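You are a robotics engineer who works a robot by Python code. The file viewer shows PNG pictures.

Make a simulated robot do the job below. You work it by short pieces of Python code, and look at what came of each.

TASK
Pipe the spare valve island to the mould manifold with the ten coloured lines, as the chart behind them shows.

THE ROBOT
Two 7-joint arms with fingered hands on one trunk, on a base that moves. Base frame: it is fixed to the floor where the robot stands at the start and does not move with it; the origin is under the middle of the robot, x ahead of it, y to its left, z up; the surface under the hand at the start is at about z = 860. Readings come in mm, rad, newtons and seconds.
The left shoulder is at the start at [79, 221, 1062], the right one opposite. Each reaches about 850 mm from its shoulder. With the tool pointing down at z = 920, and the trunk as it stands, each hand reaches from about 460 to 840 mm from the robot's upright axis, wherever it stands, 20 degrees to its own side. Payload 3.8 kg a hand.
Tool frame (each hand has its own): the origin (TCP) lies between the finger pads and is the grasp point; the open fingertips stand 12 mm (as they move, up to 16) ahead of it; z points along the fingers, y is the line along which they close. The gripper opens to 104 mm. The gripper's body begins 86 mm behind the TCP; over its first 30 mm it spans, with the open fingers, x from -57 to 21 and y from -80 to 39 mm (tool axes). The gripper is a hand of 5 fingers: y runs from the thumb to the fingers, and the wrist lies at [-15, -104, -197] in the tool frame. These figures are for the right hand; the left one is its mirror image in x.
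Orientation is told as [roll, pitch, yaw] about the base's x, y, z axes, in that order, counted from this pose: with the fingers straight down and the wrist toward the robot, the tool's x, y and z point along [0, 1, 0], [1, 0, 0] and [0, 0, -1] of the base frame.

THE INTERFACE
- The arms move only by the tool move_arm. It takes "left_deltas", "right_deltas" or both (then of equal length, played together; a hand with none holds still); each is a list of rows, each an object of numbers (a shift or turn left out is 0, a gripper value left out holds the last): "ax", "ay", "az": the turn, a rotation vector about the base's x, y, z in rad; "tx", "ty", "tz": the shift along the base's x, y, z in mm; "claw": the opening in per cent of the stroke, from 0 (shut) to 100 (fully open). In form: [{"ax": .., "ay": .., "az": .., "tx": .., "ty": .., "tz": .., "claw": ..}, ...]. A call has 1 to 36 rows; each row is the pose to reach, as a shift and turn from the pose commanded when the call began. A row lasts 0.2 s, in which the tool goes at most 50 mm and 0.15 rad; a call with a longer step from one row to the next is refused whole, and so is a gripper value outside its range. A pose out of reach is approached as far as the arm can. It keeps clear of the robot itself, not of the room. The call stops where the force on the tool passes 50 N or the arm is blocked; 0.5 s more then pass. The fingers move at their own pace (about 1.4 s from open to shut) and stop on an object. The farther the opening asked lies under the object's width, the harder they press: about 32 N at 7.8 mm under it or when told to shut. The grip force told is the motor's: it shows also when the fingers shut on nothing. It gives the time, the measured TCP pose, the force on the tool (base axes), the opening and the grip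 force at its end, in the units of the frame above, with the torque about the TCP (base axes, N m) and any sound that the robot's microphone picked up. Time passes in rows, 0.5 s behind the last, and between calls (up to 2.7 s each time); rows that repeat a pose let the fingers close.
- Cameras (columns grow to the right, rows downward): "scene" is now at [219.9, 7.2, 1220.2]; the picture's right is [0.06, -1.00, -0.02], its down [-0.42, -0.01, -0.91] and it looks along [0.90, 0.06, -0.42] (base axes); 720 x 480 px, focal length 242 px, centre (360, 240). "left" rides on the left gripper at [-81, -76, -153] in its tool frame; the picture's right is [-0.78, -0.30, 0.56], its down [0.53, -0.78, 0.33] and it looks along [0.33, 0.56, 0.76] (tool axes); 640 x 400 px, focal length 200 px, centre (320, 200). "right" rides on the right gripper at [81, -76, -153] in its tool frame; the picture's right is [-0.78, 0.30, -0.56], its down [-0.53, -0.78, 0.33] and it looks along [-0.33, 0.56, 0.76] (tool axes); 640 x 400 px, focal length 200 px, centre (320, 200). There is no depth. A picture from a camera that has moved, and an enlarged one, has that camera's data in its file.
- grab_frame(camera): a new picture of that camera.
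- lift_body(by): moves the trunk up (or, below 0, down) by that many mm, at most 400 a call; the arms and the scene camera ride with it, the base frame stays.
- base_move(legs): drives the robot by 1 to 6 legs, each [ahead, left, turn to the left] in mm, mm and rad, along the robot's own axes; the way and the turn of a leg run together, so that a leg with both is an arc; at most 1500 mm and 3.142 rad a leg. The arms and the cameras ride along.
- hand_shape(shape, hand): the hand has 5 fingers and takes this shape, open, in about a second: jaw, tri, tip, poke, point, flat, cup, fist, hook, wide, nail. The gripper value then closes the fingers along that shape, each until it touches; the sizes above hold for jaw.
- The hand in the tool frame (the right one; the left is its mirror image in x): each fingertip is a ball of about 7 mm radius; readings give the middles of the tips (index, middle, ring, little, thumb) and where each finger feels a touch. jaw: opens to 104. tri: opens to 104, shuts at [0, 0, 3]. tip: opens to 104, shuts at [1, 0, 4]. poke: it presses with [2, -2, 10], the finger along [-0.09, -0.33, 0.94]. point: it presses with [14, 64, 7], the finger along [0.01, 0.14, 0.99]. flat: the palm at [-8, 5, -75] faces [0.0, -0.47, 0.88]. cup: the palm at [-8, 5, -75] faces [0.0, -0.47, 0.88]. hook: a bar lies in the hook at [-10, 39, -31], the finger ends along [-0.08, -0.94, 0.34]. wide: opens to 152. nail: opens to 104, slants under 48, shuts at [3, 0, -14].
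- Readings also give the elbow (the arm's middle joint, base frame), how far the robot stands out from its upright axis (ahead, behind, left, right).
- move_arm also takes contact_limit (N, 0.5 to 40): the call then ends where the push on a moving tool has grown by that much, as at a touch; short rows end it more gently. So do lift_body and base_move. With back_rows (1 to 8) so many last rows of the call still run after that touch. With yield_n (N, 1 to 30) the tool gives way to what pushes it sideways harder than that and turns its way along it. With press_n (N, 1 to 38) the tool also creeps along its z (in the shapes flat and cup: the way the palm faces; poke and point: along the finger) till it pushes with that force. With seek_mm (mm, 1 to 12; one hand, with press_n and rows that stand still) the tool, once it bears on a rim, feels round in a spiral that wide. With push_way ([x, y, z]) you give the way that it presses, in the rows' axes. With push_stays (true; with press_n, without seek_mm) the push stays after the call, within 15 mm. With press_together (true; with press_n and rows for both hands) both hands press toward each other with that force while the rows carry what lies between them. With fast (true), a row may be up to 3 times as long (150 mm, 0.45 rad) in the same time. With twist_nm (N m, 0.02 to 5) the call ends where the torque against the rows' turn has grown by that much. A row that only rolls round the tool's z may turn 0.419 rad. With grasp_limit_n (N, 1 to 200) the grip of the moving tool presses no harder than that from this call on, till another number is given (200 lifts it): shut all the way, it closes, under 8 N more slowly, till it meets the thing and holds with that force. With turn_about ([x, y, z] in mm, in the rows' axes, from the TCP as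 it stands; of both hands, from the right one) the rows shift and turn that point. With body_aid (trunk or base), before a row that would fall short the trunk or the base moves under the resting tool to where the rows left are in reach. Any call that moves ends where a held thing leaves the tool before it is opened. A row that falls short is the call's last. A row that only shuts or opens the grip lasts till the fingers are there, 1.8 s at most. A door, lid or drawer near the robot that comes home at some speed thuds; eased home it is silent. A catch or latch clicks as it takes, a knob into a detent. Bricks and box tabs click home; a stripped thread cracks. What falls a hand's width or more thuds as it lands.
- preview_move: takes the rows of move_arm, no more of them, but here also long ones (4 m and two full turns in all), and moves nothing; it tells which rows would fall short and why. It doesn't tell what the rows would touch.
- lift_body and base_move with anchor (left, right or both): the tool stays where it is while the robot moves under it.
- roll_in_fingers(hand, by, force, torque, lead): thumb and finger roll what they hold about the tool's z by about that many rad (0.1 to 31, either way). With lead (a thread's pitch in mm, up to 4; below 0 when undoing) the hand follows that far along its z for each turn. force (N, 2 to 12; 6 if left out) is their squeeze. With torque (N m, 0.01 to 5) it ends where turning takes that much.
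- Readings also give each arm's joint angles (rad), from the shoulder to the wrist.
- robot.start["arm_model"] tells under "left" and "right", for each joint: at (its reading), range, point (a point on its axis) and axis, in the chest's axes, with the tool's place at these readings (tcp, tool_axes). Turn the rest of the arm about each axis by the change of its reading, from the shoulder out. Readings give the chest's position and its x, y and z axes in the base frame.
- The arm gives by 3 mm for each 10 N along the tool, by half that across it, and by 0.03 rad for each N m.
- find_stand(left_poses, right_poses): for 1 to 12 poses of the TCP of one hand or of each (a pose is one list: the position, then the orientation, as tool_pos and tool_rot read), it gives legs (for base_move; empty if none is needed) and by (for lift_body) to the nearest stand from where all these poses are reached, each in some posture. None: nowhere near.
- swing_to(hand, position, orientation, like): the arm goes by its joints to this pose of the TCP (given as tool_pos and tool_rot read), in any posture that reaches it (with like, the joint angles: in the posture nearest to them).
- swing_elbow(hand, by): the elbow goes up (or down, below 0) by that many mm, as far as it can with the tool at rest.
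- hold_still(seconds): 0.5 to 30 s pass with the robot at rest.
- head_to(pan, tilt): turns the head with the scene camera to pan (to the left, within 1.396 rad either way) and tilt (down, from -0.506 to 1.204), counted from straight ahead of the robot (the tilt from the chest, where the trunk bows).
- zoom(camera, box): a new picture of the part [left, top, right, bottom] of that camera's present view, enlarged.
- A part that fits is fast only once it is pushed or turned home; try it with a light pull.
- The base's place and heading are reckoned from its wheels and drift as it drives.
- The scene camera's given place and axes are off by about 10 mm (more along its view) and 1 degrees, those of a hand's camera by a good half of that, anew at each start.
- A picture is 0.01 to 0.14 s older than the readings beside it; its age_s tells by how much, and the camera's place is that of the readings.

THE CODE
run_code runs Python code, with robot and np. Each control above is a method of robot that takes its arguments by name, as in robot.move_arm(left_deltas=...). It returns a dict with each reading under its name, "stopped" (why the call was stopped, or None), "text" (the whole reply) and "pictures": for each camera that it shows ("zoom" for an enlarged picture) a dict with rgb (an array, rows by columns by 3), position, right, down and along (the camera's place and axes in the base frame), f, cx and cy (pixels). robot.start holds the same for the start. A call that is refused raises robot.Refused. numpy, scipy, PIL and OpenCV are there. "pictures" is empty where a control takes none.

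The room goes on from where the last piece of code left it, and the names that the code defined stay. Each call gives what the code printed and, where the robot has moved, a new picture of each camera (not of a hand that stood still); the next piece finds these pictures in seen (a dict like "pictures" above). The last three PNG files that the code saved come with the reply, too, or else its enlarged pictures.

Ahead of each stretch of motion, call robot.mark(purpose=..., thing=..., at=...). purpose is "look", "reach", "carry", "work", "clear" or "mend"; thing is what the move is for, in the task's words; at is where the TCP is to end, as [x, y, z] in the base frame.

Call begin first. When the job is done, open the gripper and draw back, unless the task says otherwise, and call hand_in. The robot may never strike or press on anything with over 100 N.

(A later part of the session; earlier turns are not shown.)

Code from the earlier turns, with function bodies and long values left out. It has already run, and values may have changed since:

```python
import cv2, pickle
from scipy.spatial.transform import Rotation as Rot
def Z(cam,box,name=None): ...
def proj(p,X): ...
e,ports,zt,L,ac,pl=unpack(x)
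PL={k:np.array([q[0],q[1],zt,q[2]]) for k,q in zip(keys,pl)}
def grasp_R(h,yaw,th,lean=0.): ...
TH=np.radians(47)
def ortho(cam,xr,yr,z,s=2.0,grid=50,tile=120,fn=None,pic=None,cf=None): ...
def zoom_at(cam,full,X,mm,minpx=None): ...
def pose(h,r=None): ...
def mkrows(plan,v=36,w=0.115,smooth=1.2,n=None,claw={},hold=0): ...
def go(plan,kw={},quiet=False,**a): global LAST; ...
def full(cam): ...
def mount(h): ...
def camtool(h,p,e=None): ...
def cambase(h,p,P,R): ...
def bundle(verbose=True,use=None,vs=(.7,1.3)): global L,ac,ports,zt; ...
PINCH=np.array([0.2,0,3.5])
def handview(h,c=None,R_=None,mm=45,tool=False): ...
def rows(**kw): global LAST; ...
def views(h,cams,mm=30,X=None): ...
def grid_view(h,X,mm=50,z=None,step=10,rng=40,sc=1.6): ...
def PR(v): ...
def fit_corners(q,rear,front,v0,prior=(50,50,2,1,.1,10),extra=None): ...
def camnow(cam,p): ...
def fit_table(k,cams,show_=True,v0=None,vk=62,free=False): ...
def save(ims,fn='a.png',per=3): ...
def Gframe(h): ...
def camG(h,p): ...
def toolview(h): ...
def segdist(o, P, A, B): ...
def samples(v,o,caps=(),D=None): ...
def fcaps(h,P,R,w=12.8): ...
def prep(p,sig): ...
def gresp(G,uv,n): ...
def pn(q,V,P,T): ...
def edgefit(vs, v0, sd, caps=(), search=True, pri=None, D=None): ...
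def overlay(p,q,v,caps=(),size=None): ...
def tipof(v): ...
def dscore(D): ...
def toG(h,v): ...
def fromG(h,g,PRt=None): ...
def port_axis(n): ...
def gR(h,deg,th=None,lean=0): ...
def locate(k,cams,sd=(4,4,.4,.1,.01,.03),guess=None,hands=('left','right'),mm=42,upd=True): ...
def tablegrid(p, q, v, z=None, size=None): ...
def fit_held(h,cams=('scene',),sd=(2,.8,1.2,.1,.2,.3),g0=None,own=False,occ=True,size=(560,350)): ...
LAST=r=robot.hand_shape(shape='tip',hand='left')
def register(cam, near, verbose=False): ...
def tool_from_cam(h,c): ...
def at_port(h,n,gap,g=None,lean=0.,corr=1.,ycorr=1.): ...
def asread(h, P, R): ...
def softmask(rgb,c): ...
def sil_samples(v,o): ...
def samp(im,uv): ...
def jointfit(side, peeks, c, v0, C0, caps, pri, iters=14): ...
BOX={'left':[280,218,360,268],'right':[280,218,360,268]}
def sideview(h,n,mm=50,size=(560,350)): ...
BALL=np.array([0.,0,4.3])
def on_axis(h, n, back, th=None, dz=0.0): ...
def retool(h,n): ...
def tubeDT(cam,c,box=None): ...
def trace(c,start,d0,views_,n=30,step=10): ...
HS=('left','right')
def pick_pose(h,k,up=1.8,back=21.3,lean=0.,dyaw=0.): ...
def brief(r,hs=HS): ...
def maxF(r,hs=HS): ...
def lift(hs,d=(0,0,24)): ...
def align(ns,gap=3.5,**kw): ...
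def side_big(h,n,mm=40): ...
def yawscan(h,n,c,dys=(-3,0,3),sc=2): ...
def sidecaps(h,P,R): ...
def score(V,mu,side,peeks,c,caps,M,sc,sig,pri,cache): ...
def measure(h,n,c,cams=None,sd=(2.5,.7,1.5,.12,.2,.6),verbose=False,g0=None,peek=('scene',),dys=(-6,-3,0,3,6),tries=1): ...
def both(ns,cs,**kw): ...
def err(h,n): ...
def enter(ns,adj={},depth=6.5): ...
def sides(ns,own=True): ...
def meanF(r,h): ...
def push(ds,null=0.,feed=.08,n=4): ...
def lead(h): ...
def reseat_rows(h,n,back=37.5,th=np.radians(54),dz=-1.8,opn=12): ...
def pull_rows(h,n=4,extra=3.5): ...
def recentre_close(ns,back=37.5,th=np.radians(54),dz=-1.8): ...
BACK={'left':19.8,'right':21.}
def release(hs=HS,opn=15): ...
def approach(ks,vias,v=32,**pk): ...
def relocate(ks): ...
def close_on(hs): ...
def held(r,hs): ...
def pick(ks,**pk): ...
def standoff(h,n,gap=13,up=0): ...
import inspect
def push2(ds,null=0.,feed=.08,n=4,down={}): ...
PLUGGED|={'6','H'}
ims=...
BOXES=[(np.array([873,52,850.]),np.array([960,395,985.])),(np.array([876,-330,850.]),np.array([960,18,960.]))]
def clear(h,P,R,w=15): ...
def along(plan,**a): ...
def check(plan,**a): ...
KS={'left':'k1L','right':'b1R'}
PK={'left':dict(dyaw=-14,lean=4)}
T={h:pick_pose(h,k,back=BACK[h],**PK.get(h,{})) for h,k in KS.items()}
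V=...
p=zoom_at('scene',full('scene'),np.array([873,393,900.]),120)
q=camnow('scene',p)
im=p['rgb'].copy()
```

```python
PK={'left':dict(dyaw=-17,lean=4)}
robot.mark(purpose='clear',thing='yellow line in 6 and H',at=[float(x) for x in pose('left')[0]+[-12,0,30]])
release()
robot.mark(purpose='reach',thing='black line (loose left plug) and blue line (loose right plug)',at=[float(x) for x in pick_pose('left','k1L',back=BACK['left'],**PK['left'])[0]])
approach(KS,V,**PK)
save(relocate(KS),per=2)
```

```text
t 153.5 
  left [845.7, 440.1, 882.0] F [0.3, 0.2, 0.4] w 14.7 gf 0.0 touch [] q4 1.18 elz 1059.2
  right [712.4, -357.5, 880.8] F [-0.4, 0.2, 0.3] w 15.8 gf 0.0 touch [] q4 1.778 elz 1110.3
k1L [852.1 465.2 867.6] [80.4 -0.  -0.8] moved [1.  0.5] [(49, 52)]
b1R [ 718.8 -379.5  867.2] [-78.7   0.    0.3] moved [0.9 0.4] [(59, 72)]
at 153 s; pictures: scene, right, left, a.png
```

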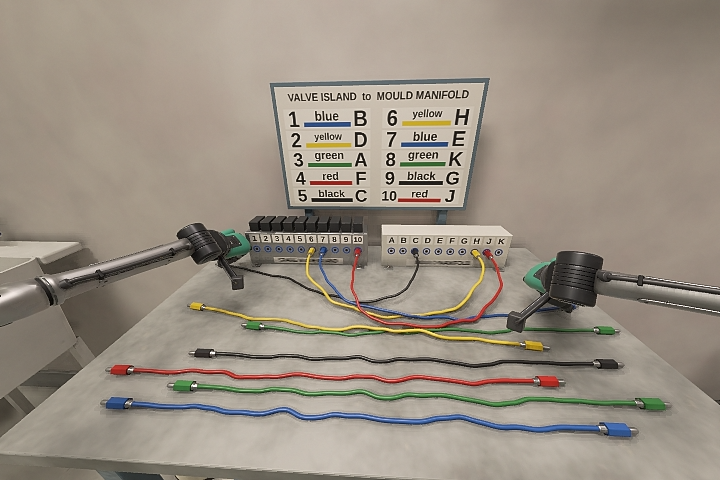

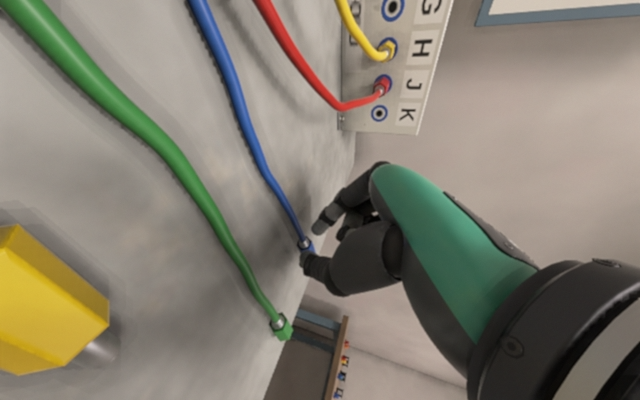

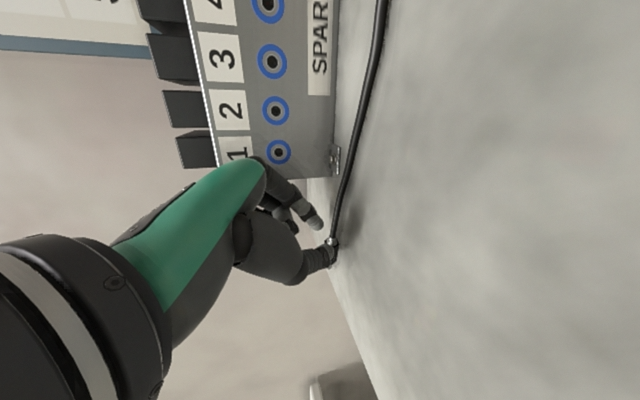

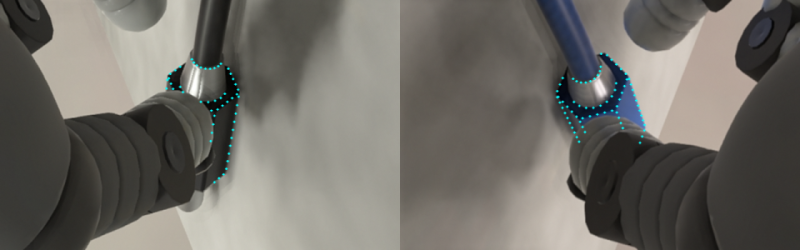

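```python
B0=dict(BACK); BACK['left']=21.6
ok=pick(KS,**PK); BACK.update(B0); print(ok)
save([Z(h,BOX[h])['rgb'] for h in HS],per=2)
```

```text
t 156.5 
  left [846.1, 442.4, 871.6] F [-0.09, -0.35, 2.25] w 0.0 gf 6.0 touch [[0.2, 0.8, 5.5], [0.6, -6.3, 6.3]] q4 1.161 elz 1055.7
  right [714.4, -355.2, 872.0] F [0.25, 0.33, 1.54] w 0.0 gf 4.9 touch [[0.3, 1.2, 6.9], [-0.4, -8.9, 7.1]] q4 1.765 elz 1106.9
True
at 156 s; pictures: scene, right, left, a.png
```

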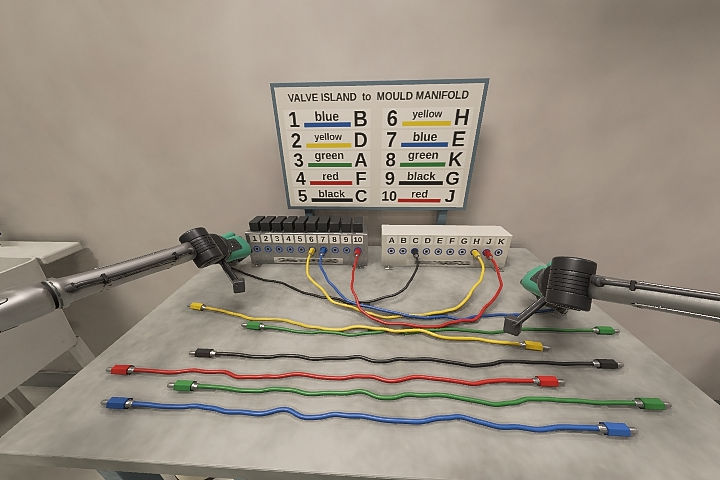

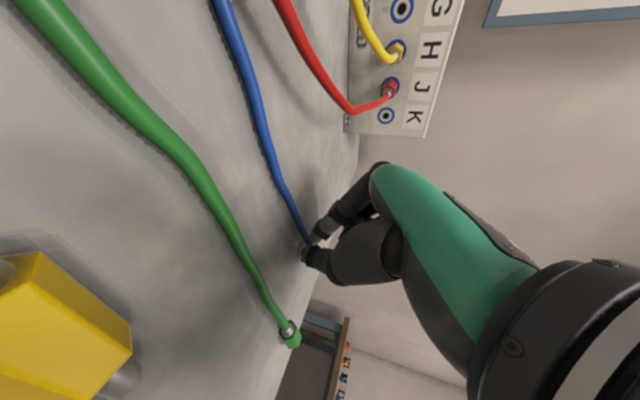

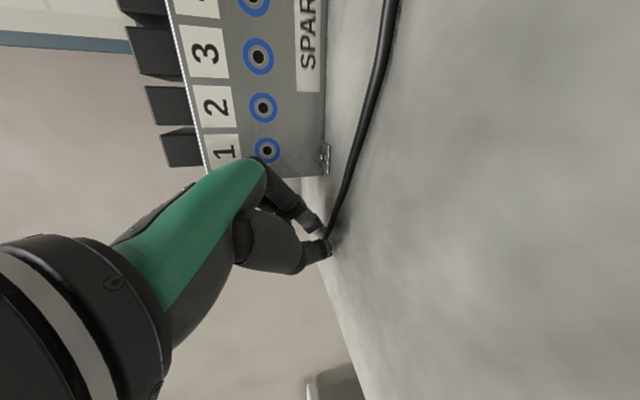

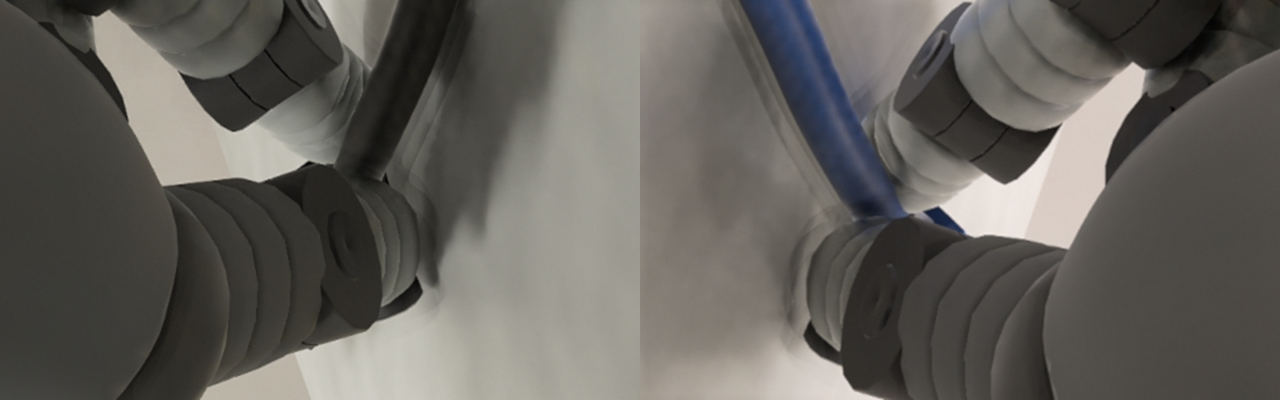

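```python
NS={'left':'5','right':'E'}; CS={'left':'k','right':'b'}
A=lambda *x:np.array(x,float)
plan={'left':[(A(840,440,884),gR('left',64,lean=3)),(A(790,412,920),gR('left',50)),(A(748,340,938),gR('left',22)),(A(750,262,938),gR('left',3)),standoff('left','5',13,16)],
      'right':[(A(714,-352,892),gR('right',-78)),(A(708,-320,945),gR('right',-62)),(A(712,-245,972),gR('right',-30)),(A(750,-160,962),gR('right',-4)),standoff('right','E',13,16)]}
check(plan,v=17,w=.085)
robot.mark(purpose='carry',thing='black line to port 5, blue line to port E',at=[float(x) for x in plan['left'][-1][0]])
r=go(plan,v=17,w=.085,quiet=True); brief(r)
if held(r,HS): both(NS,CS)
```

```text
left 24 clear [3, 8, 18, 24, 34, 45, 55, 63, 71, 79, 88, 96, 104, 108, 110, 111, 112, 112, 109, 97, 84, 70, 60, 54]
right 24 clear [121, 122, 123, 126, 129, 134, 136, 138, 140, 143, 146, 147, 146, 141, 136, 130, 125, 119, 111, 98, 84, 70, 59, 53]
every row is in reach
left fingertips at the last pose, as now bent (base frame): [[813.0, 234.0, 928.0], [775.0, 243.0, 976.0], [781.0, 246.0, 993.0], [784.0, 247.0, 1005.0], [814.0, 251.0, 930.0]]
right fingertips at the last pose, as now bent (base frame): [[815.0, -136.0, 927.0], [779.0, -144.0, 975.0], [786.0, -147.0, 991.0], [789.0, -148.0, 1003.0], [816.0, -152.0, 928.0]]
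t 161.8 
  left [809.9, 239.2, 932.7] F [1.0, 0.9, 0.4] w 0.0 gf 4.7 touch [[0.4, 2.8, 7.5], [-0.1, -4.3, 8.8]] q4 1.283 elz 1060.6
  right [813.1, -140.9, 929.9] F [0.4, -0.1, 0.2] w 0.0 gf 4.1 touch [[0.8, 1.3, 6.4], [-1.3, -4.6, 7.8]] q4 1.293 elz 1087.3
left 5 pinch [ 6.  -0.1 -5.6] [-0.7 -3.9 -5. ] port-tip [ 10.7  -0.  -19.8] axis [-0. -4.] alts 1.0:104 -0.1:109 -0.0:109 -0.1:109 -0.1:109 tool-read [-0.6  1.3 -0.3]
right E pinch [ 5.  -1.5 -5.7] [ 4.9 -5.1 -0.1] port-tip [ 11.8  -1.7 -18.6] axis [ 5.4 -5.4] alts -1.8:125 -1.7:126 -1.7:126 -1.7:126 -1.9:125 tool-read [ 0.2 -0.1  0.2]
at 162 s; pictures: scene, right, left, a.png
```

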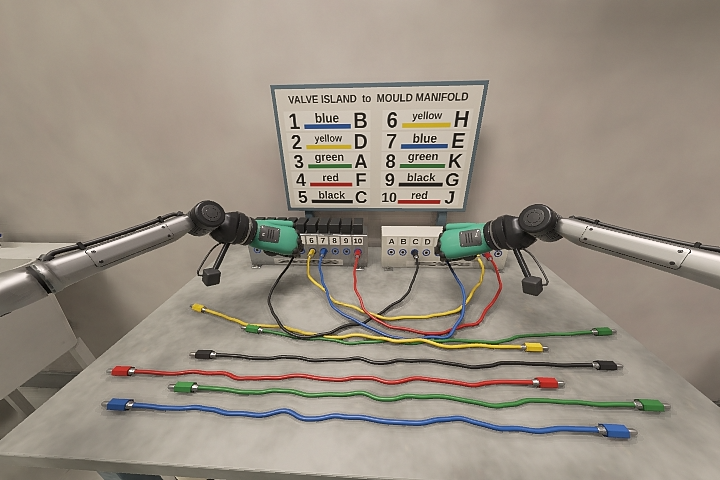

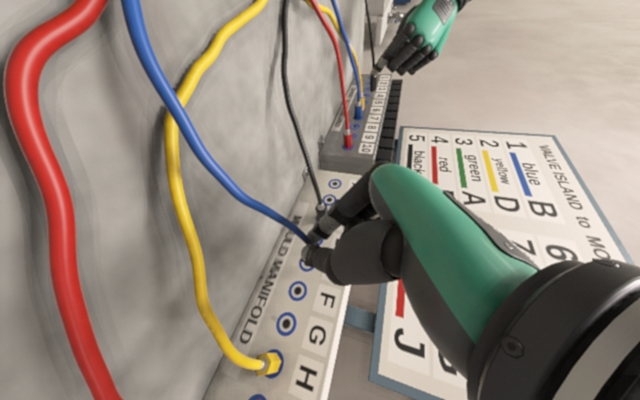

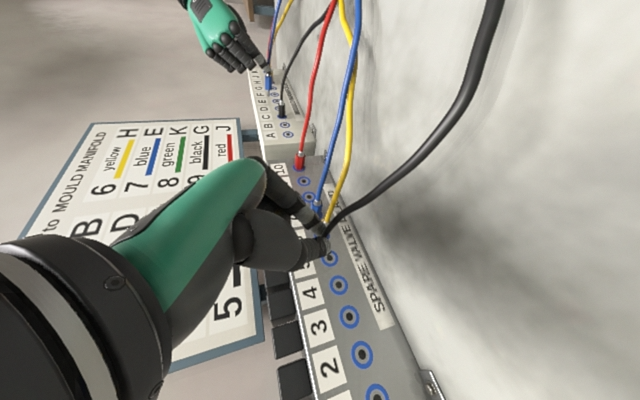

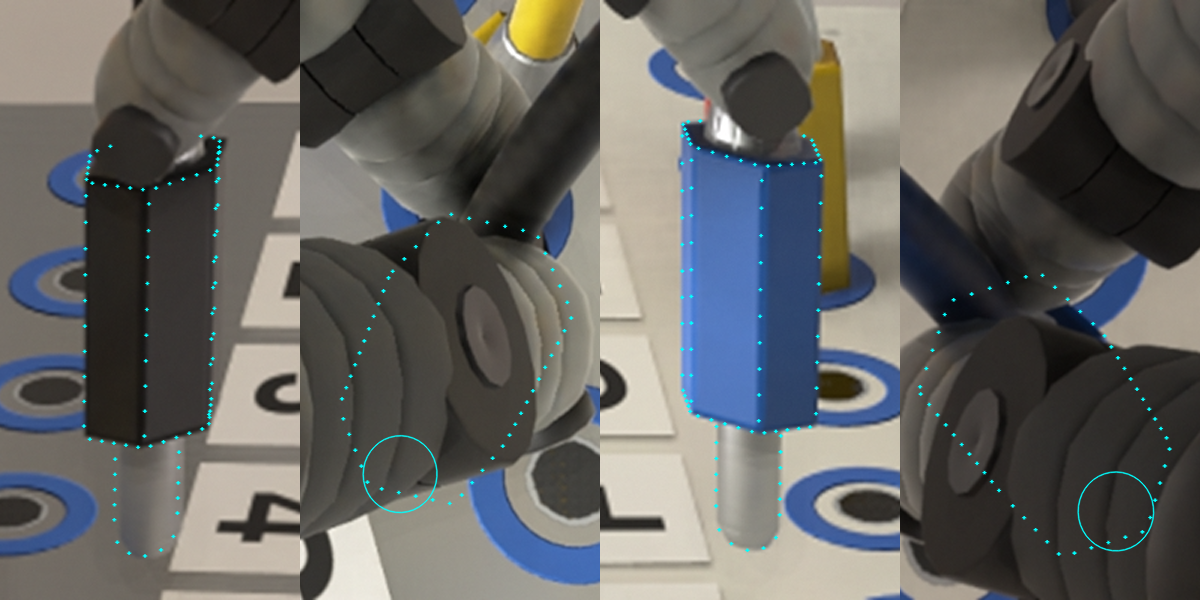

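```python
save(yawscan('left','5','k',dys=(-4,0,4)),per=3)
```

```text
-4 [ 11.5   3.4 -20.2]
0 [ 10.7  -0.  -19.8]
4 [ 10.3  -3.4 -19.4]
at 162 s; pictures: a.png
```

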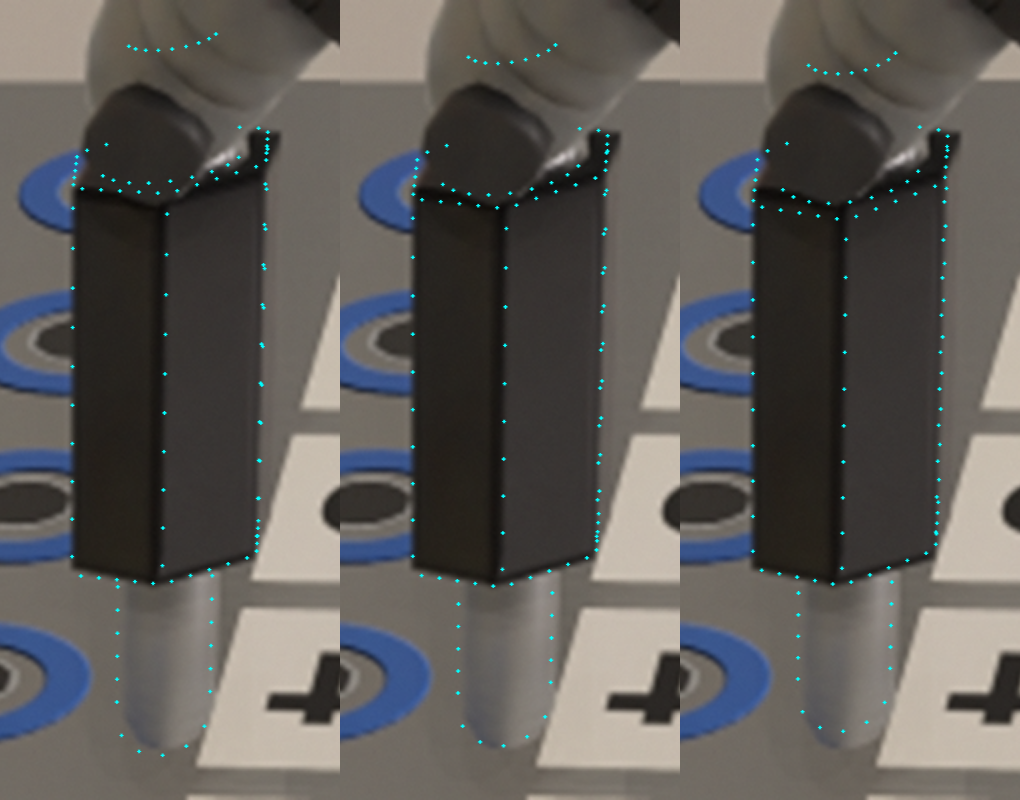

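```python
align(NS)
both({'right':'E'},CS,sd=(1.5,.7,1,.08,.06,.2))
retool('left','5'); print(err('left','5'),err('right','E'))
save(sides(NS),'s2.png',per=4)
```

```text
t 163.2 
  left [818.3, 239.7, 916.6] F [-0.3, 0.9, -0.9] w 0.0 gf 4.4 touch [[0.0, 3.3, 6.6], [-0.4, -3.6, 7.3]] q4 1.178 elz 1058.7
  right [821.9, -138.7, 916.6] F [-0.2, 0.5, -0.8] w 0.0 gf 4.5 touch [[-0.2, 1.1, 7.1], [-0.7, -4.3, 7.5]] q4 1.201 elz 1095.0
right E pinch [ 5.4 -1.6 -5.8] [ 5.5 -5.   0.5] port-tip [3.4 0.5 0. ] axis [1.1 0.5] alts 0.5:125 0.5:125 0.5:125 0.5:125 0.5:125 tool-read [-0.4 -0.2  0.4]
[ 2.62 -0.17 -0.13] [3.43 0.49 0.04]
at 163 s; pictures: scene, right, left, a.png, s2.png
```

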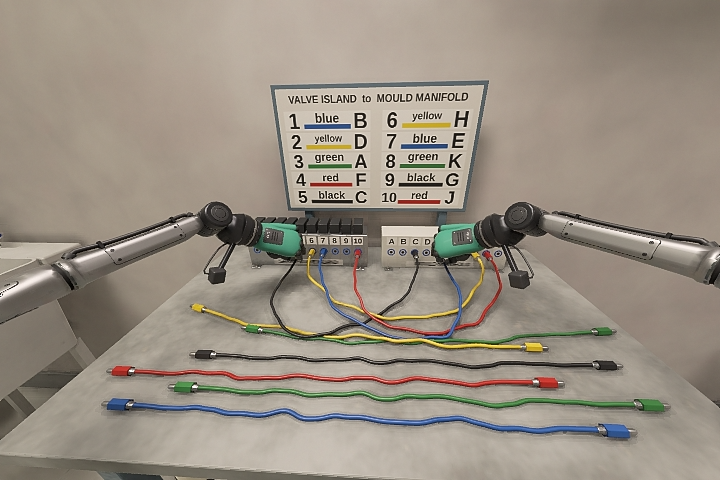

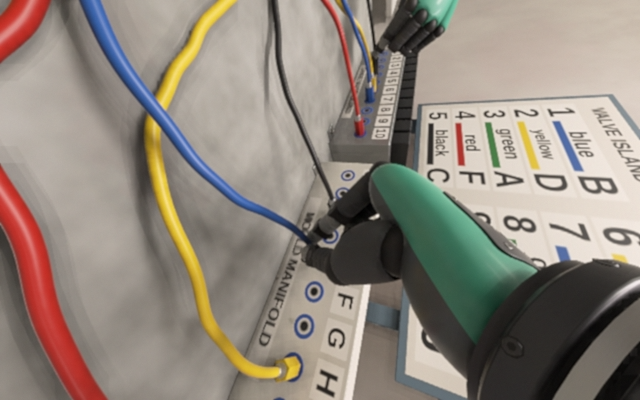

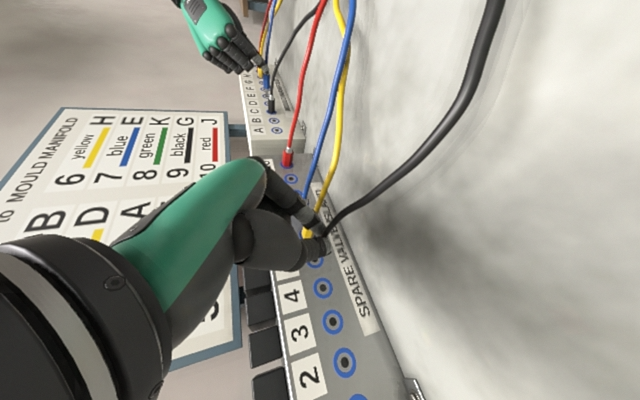

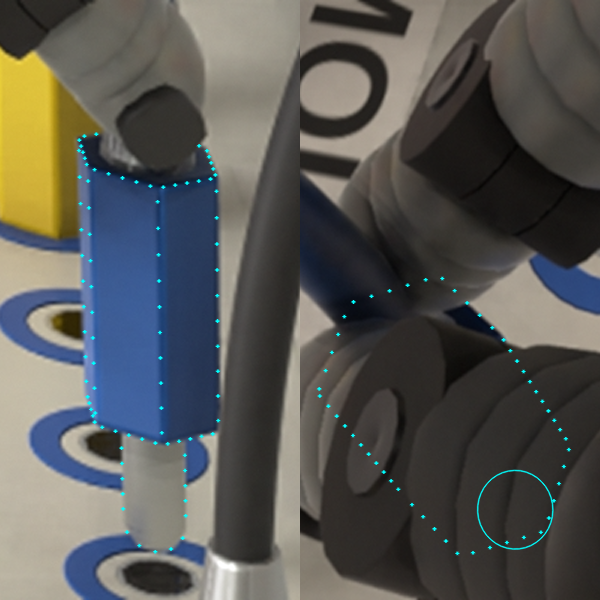

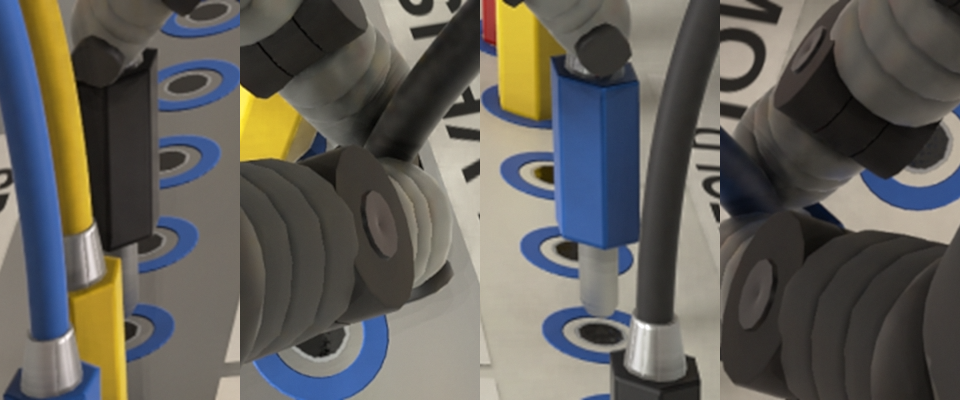

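```python
robot.mark(purpose='work',thing='black line into port 5, blue line into port E',at=[float(x) for x in pose('left')[0]+[20,0,0]])
enter(NS,adj={'left':A(0,0,-.2)})
save(sides(NS),'s2.png',per=4)
```

```text
t 165.5 stopped in row 7 (right hand): the force on the tool changed by as much as was asked; the commanded pose now lies on the row's line, as far along as the tool got
  left [826.0, 239.6, 915.6] F [-1.2, 0.4, -0.2] w 0.0 gf 4.5 touch [[-1.0, 3.8, 6.7], [-0.5, -3.8, 6.7]] q4 1.121 elz 1063.0
  right [830.8, -139.0, 916.7] F [-0.7, 0.1, -0.9] w 0.0 gf 5.1 touch [[0.6, 2.0, 7.6], [-1.4, -5.5, 7.6]] q4 1.138 elz 1094.3
  travel left [ 7.7 -0.1 -1. ] gap was 2.6
  travel right [ 8.9 -0.3  0.1] gap was 3.4
at 165 s; pictures: scene, right, left, s2.png
```

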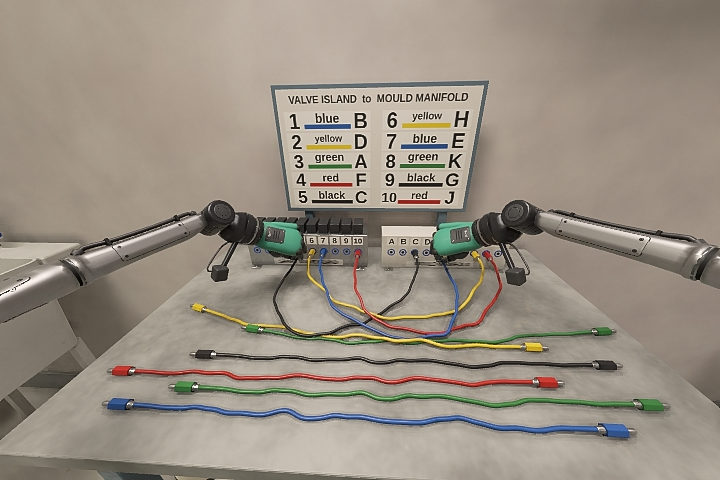

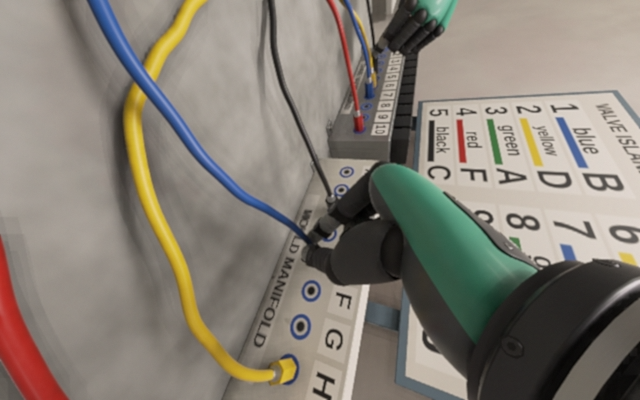

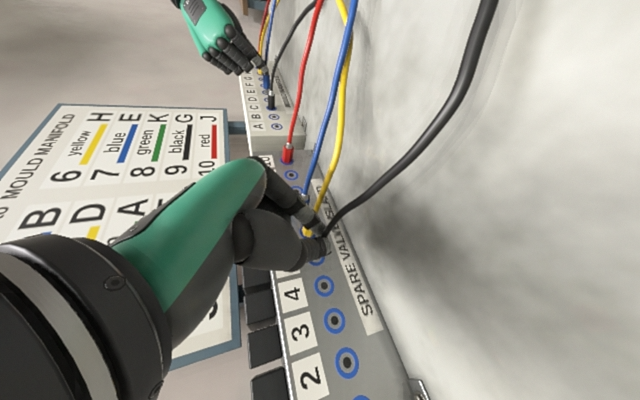

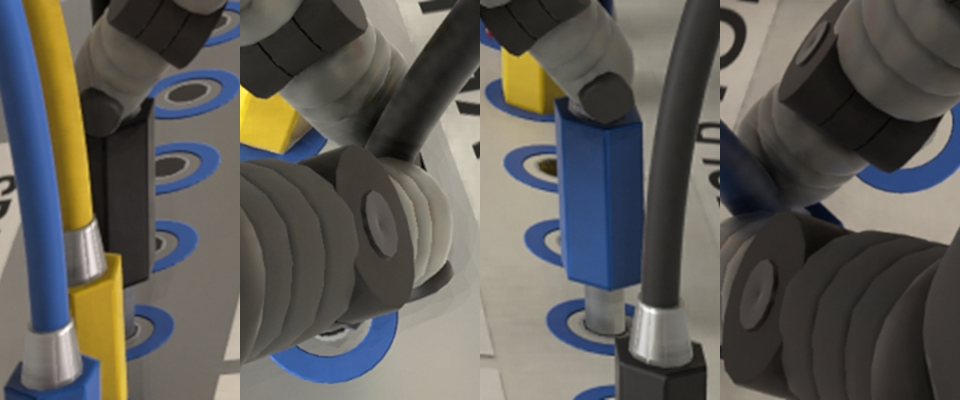

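```python
push2({'left':11,'right':10},null=.5)
save(sides(NS),'s2.png',per=4)
```

```text
t 167.1 
  left [833.4, 240.3, 916.8] F [-8.28, -0.06, -0.28] w 0.0 gf 4.9 touch [[-2.5, 1.5, 6.1], [-1.2, -5.4, 6.7]] q4 1.047 elz 1059.5
  right [836.3, -137.4, 916.9] F [-8.82, 0.3, -0.46] w 0.0 gf 5.2 touch [[1.2, 1.1, 5.0], [-0.2, -5.3, 6.7]] q4 1.077 elz 1088.7
at 167 s; pictures: scene, right, left, s2.png
```

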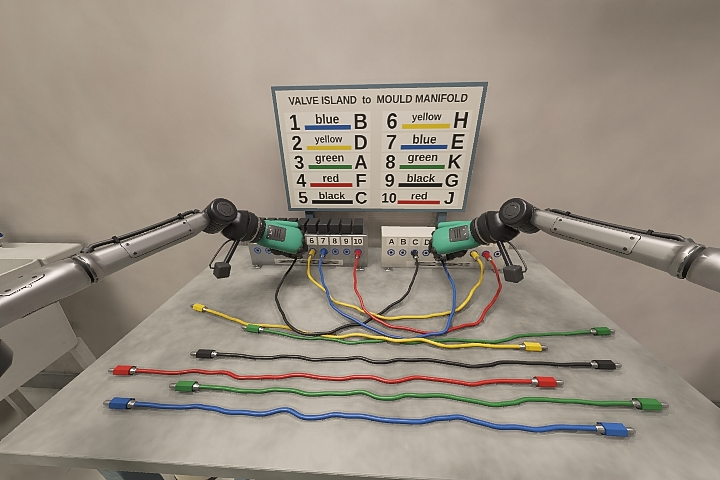

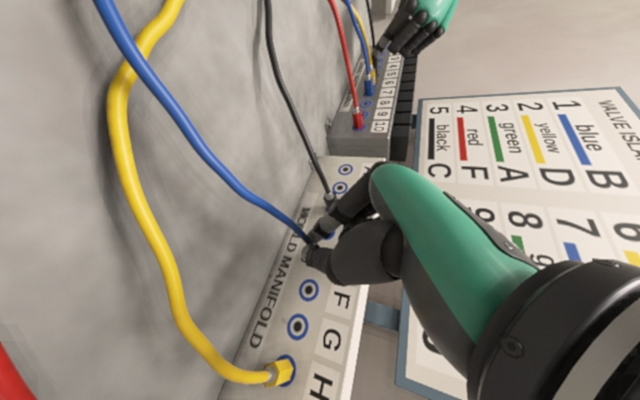

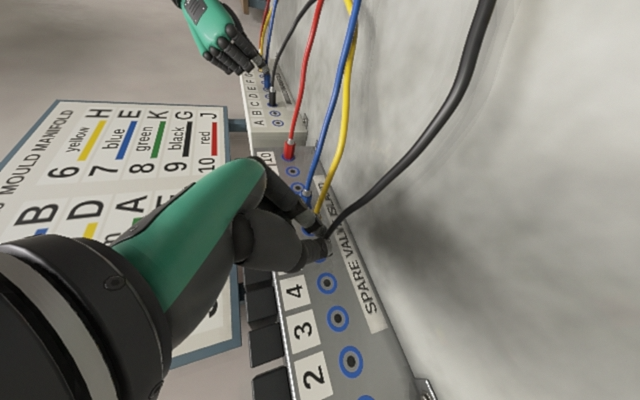

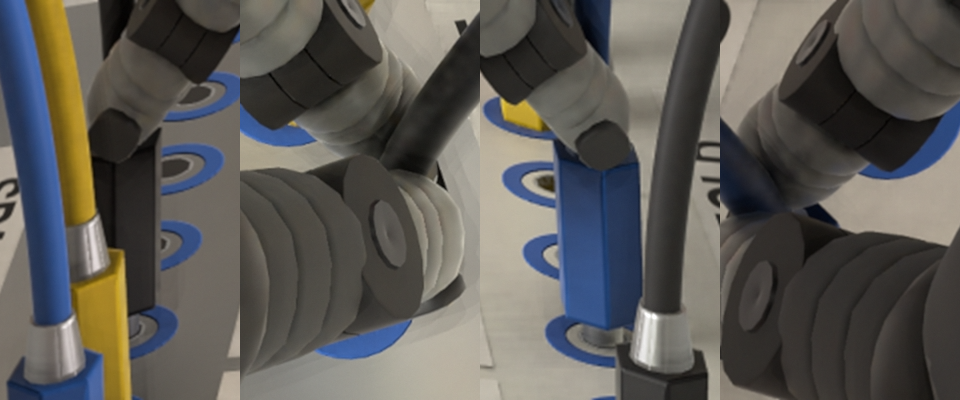

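```python
push2({'left':11,'right':10},null=.5,down={'left':1.2,'right':.3})
save(sides(NS),'s2.png',per=4)
```

```text
t 168.8  heard: snap, snap
  left [841.3, 238.9, 918.1] F [-14.86, -0.56, 1.18] w 0.0 gf 5.0 touch [[-2.5, 3.6, 7.6], [-1.8, -5.0, 7.4]] q4 0.965 elz 1055.9
  right [842.8, -138.1, 918.0] F [-14.07, -0.94, -2.04] w 0.0 gf 6.4 touch [[1.5, 2.1, 6.3], [0.7, -5.1, 5.5]] q4 1.004 elz 1087.6
at 169 s; pictures: scene, right, left, s2.png
```

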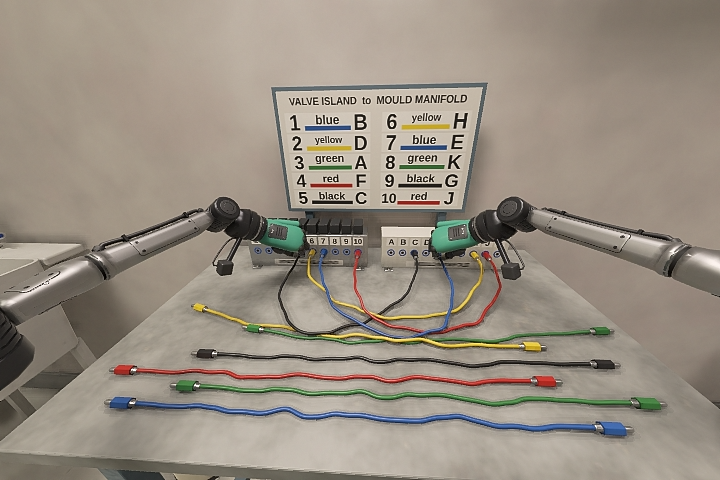

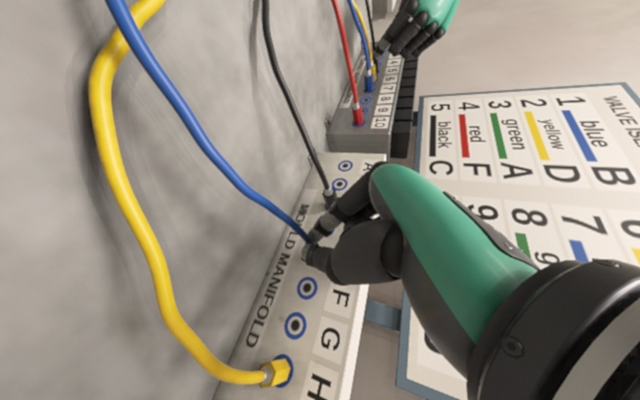

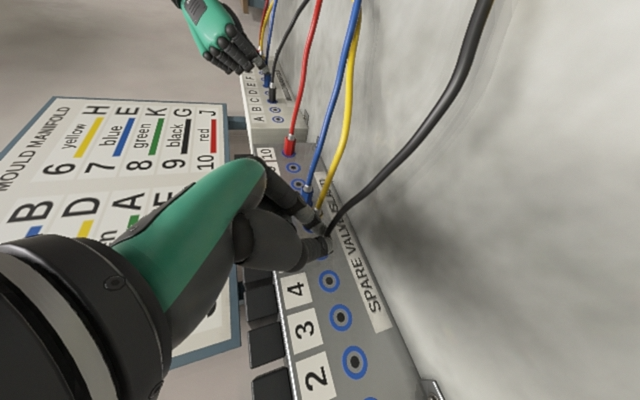

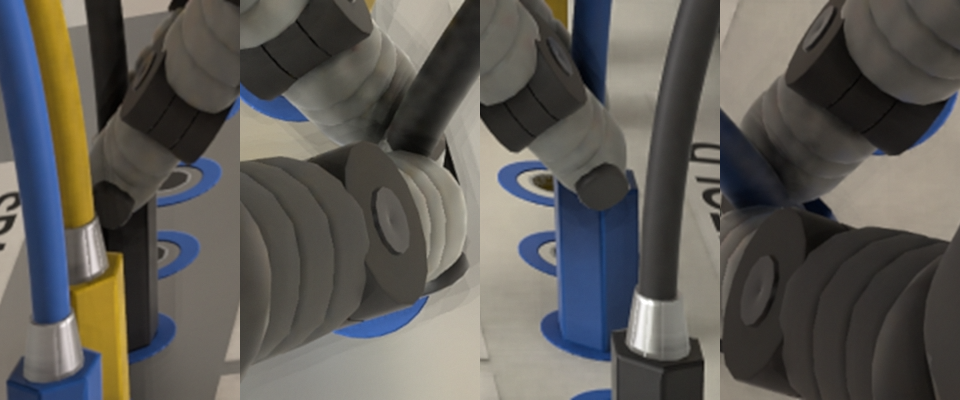

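```python
robot.mark(purpose='work',thing='black and blue lines, light pull check at 5 and E',at=[float(x) for x in pose('left')[0]-[8,0,0]])
r=rows(left_deltas=pull_rows('left',5,4),right_deltas=pull_rows('right',5,4.5)); brief(r)
save(sides(NS),'s2.png',per=4)
ortho('scene',(400,920),(-500,560),zt-3,1.3,fn='o.png')
```

```text
t 170.3 
  left [836.5, 239.7, 915.6] F [2.43, -1.51, 2.15] w 0.0 gf 5.5 touch [[-1.6, 2.9, 7.5], [-2.0, -4.2, 7.4]] q4 1.047 elz 1059.0
  right [839.0, -137.9, 916.1] F [2.05, -0.01, 0.44] w 0.0 gf 4.8 touch [[0.1, 1.8, 7.7], [-1.0, -5.4, 7.5]] q4 1.08 elz 1088.0
at 170 s; pictures: scene, right, left, s2.png, o.png
```

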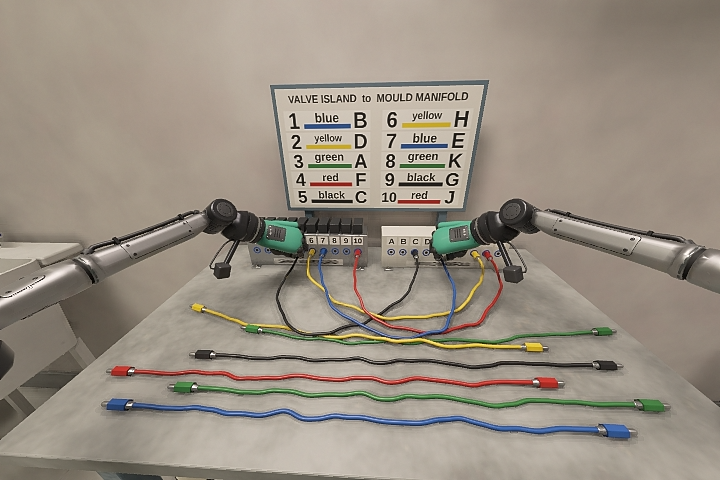

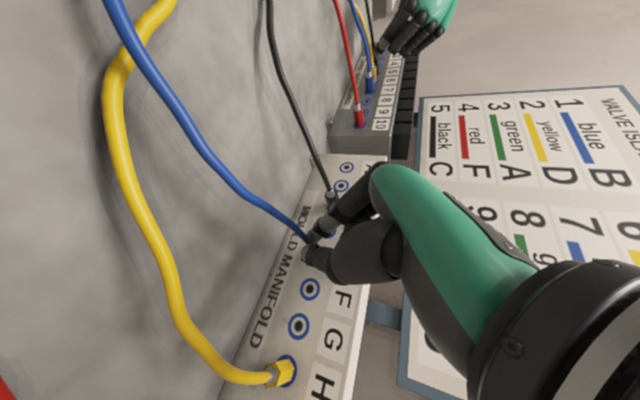

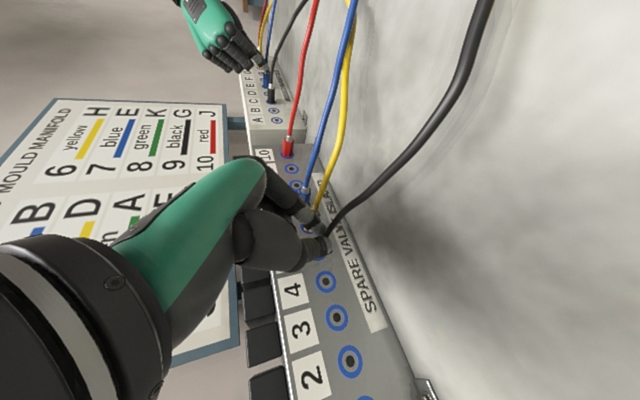

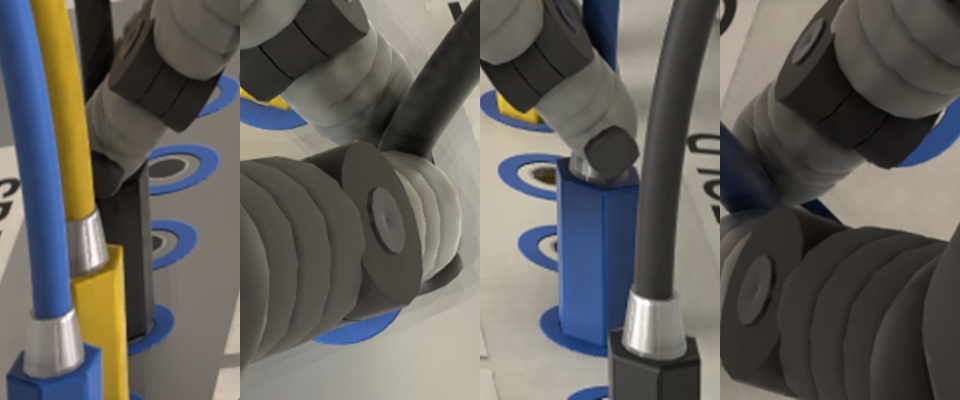

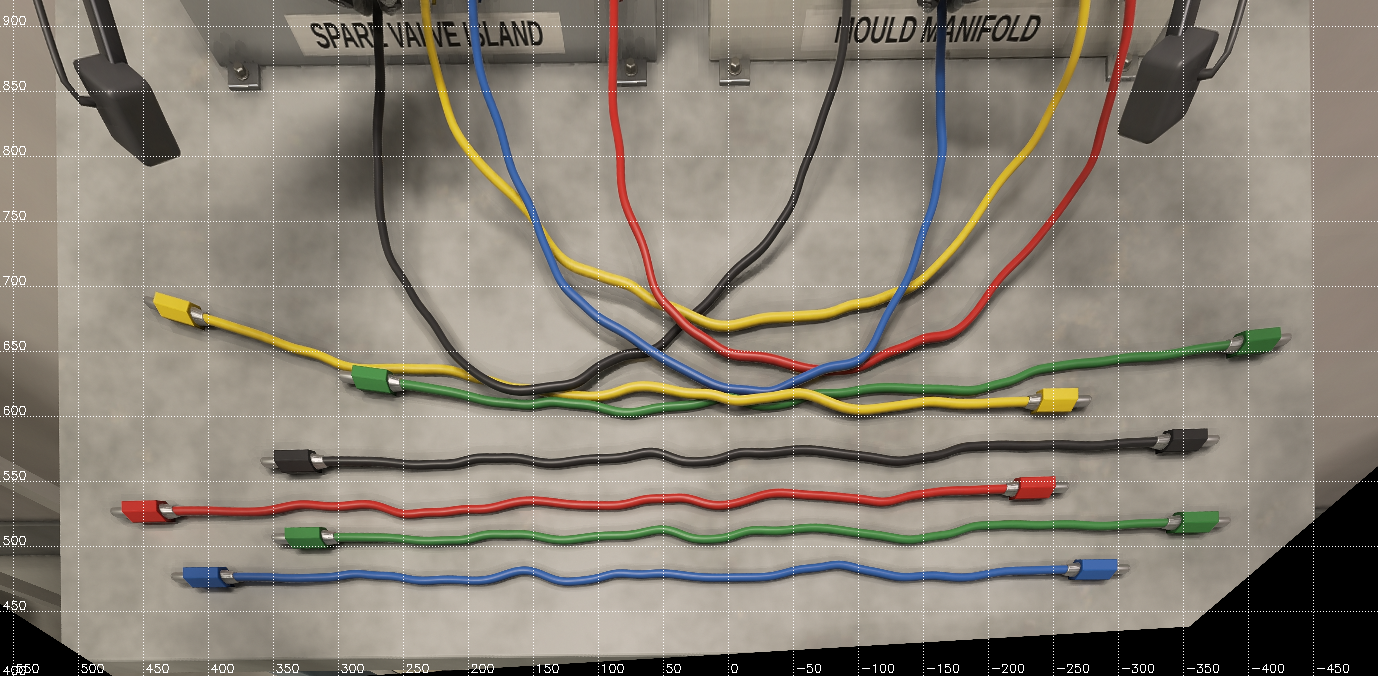

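```python
PLUGGED|={'5','E'}
ims=[]
for k,g in (('y2L',(682,422,74)),('y2R',(611,-249,-90))):
    v,vs,im=locate(k,('scene',),guess=g,sd=(6,6,.4,.2,.01,.03)); ims+=im
save(ims,per=2)
KS={'left':'y2L','right':'y2R'}; PK={}
T={h:pick_pose(h,k,back=BACK[h],**PK.get(h,{})) for h,k in KS.items()}
V={'left':[(A(750,330,970),gR('left',35))],'right':[(A(715,-190,975),gR('right',-45))]}
check({h:[(pose(h)[0]+[-12,0,30],pose(h)[1])]+V[h]+[(T[h][0]+[0,0,45],T[h][1]),(T[h][0]+[0,0,9],T[h][1]),T[h]] for h in T},v=32,smooth=1.5)
```

```text
y2L [677.  417.7 867.3] [74.2 -0.5 -0. ] moved [-5.  -4.3] [(83, 107)]
y2R [ 608.2 -248.2  867.4] [-89.8  -0.6  -0.7] moved [-2.8  0.8] [(95, 112)]
left 18 clear [31, 39, 49, 59, 69, 79, 89, 98, 106, 113, 121, 130, 139, 148, 157, 162, 162, 162]
right 18 clear [31, 41, 56, 71, 87, 102, 118, 134, 146, 156, 166, 177, 189, 202, 214, 222, 222, 222]
every row is in reach
left fingertips at the last pose, as now bent (base frame): [[679.0, 398.0, 866.0], [659.0, 366.0, 912.0], [657.0, 372.0, 930.0], [658.0, 376.0, 943.0], [662.0, 402.0, 867.0]]
right fingertips at the last pose, as now bent (base frame): [[613.0, -227.0, 867.0], [604.0, -190.0, 915.0], [601.0, -196.0, 933.0], [600.0, -199.0, 945.0], [596.0, -227.0, 869.0]]
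at 170 s; pictures: scene, a.png
```

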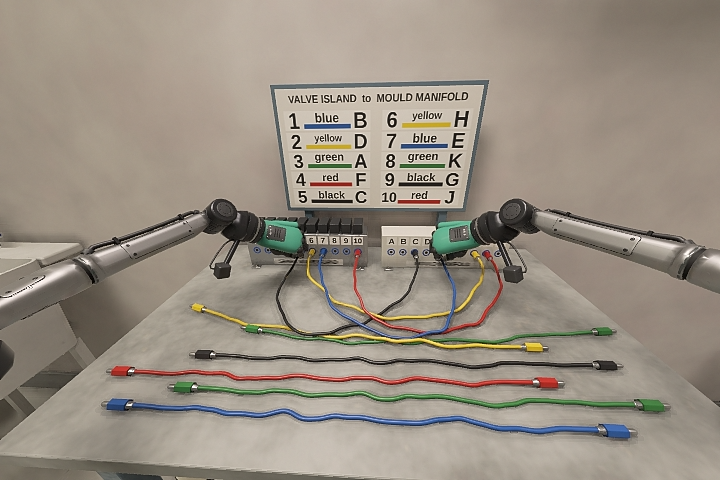

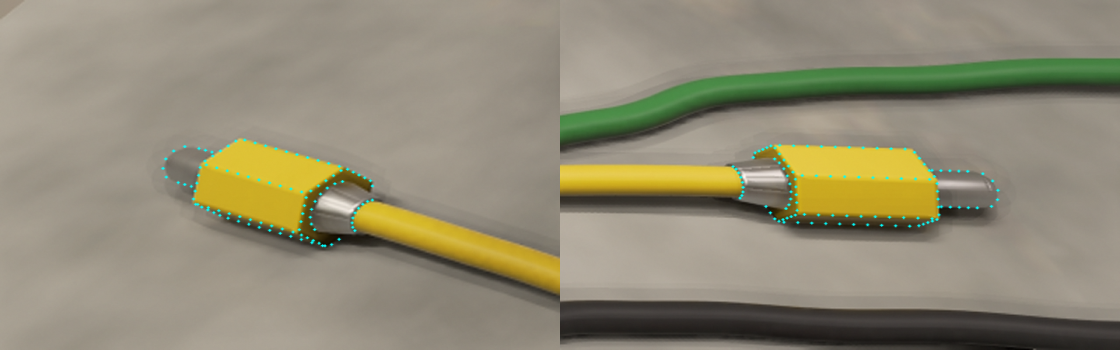

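```python
def locate2(k,cams,guess=None,sd=(3,3,.6,.1,.02,.12),hands=('left','right'),mm=42,rolls=(-20,-10,0,10,20,30),shifts=((0,0),)):
    v0=np.r_[PL[k],0,0] if guess is None else np.r_[guess[0],guess[1],zt,np.radians(guess[2]),0,0]
    caps=sum([fcaps(h,*pose(h),w=max(LAST[h+'_grip_width'],0)/2+7.3) for h in hands],[]); vs=[]
    for c in cams:
        p=zoom_at(c,full(c),v0[:3],mm,minpx=18)
        if p is not None: vs.append((p,camnow(c,p)))
    res=[]
    for ro in rolls:
      for sh in shifts:
        w=v0.copy(); w[5]=np.radians(ro); w[:2]+=sh; w[2]=zt+7.7*(np.cos(np.radians(30-abs(ro)))/np.cos(np.radians(30))-1)*.8
        v,cov,nn=edgefit(vs,w,sd,caps); res.append((sum(a for a,b in nn)/max(sum(b for a,b in nn),1),v,nn))
    s,v,nn=max(res,key=lambda x:x[0])
    print(k,v[:3].round(1),np.degrees(v[3:]).round(1),'moved',(v[:2]-v0[:2]).round(1),nn,[round(x[0],2) for x in res])
    PL[k]=np.r_[v[:2],zt,v[3]]; ROLL[k]=v[5]; ZC[k]=v[2]
    return v,vs,[overlay(p,q,v,caps,(560,350)) for p,q in vs]
ROLL={}; ZC={}
ims=[]
for k in ('y2L','y2R'): ims+=locate2(k,('scene',),shifts=((0,0),(1.5,1.5)))[2]
save(ims,per=2)
```

```text
y2L [676.7 417.3 867.6] [73.5 -0.9 -3.3] moved [-0.3 -0.4] [(91, 107)] [0.84, 0.82, 0.83, 0.85, 0.78, 0.79, 0.73, 0.73, 0.74, 0.75, 0.81, 0.81]
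y2R [ 607.7 -247.7  867.9] [-89.7  -0.5  -0.9] moved [-0.5  0.5] [(93, 112)] [0.57, 0.57, 0.83, 0.83, 0.81, 0.81, 0.81, 0.81, 0.81, 0.81, 0.81, 0.8]
at 170 s; pictures: a.png
```

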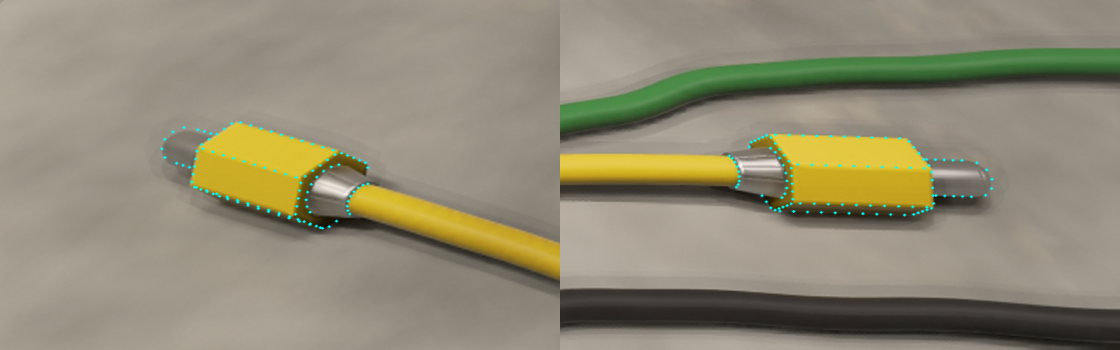

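```python
robot.mark(purpose='clear',thing='black line in 5, blue line in E',at=[float(x) for x in pose('left')[0]+[-12,0,30]])
release()
robot.mark(purpose='reach',thing='second yellow line, both plugs',at=[float(x) for x in pick_pose('left','y2L',back=BACK['left'])[0]])
approach(KS,V)
save(relocate(KS),per=2)
```

```text
t 175.7 
  left [667.1, 395.6, 880.0] F [0.0, 1.1, -0.3] w 16.0 gf 0.0 touch [] q4 2.004 elz 1078.2
  right [609.0, -223.0, 882.2] F [0.4, -1.5, 0.0] w 17.3 gf 0.0 touch [] q4 2.072 elz 1155.1
y2L [677.3 417.8 867.7] [73.6 -0.1  0. ] moved [0.5 0.5] [(57, 67)]
y2R [ 609.3 -247.9  867.6] [-88.4   0.1   0.3] moved [ 1.5 -0.2] [(54, 66)]
at 176 s; pictures: scene, right, left, a.png
```

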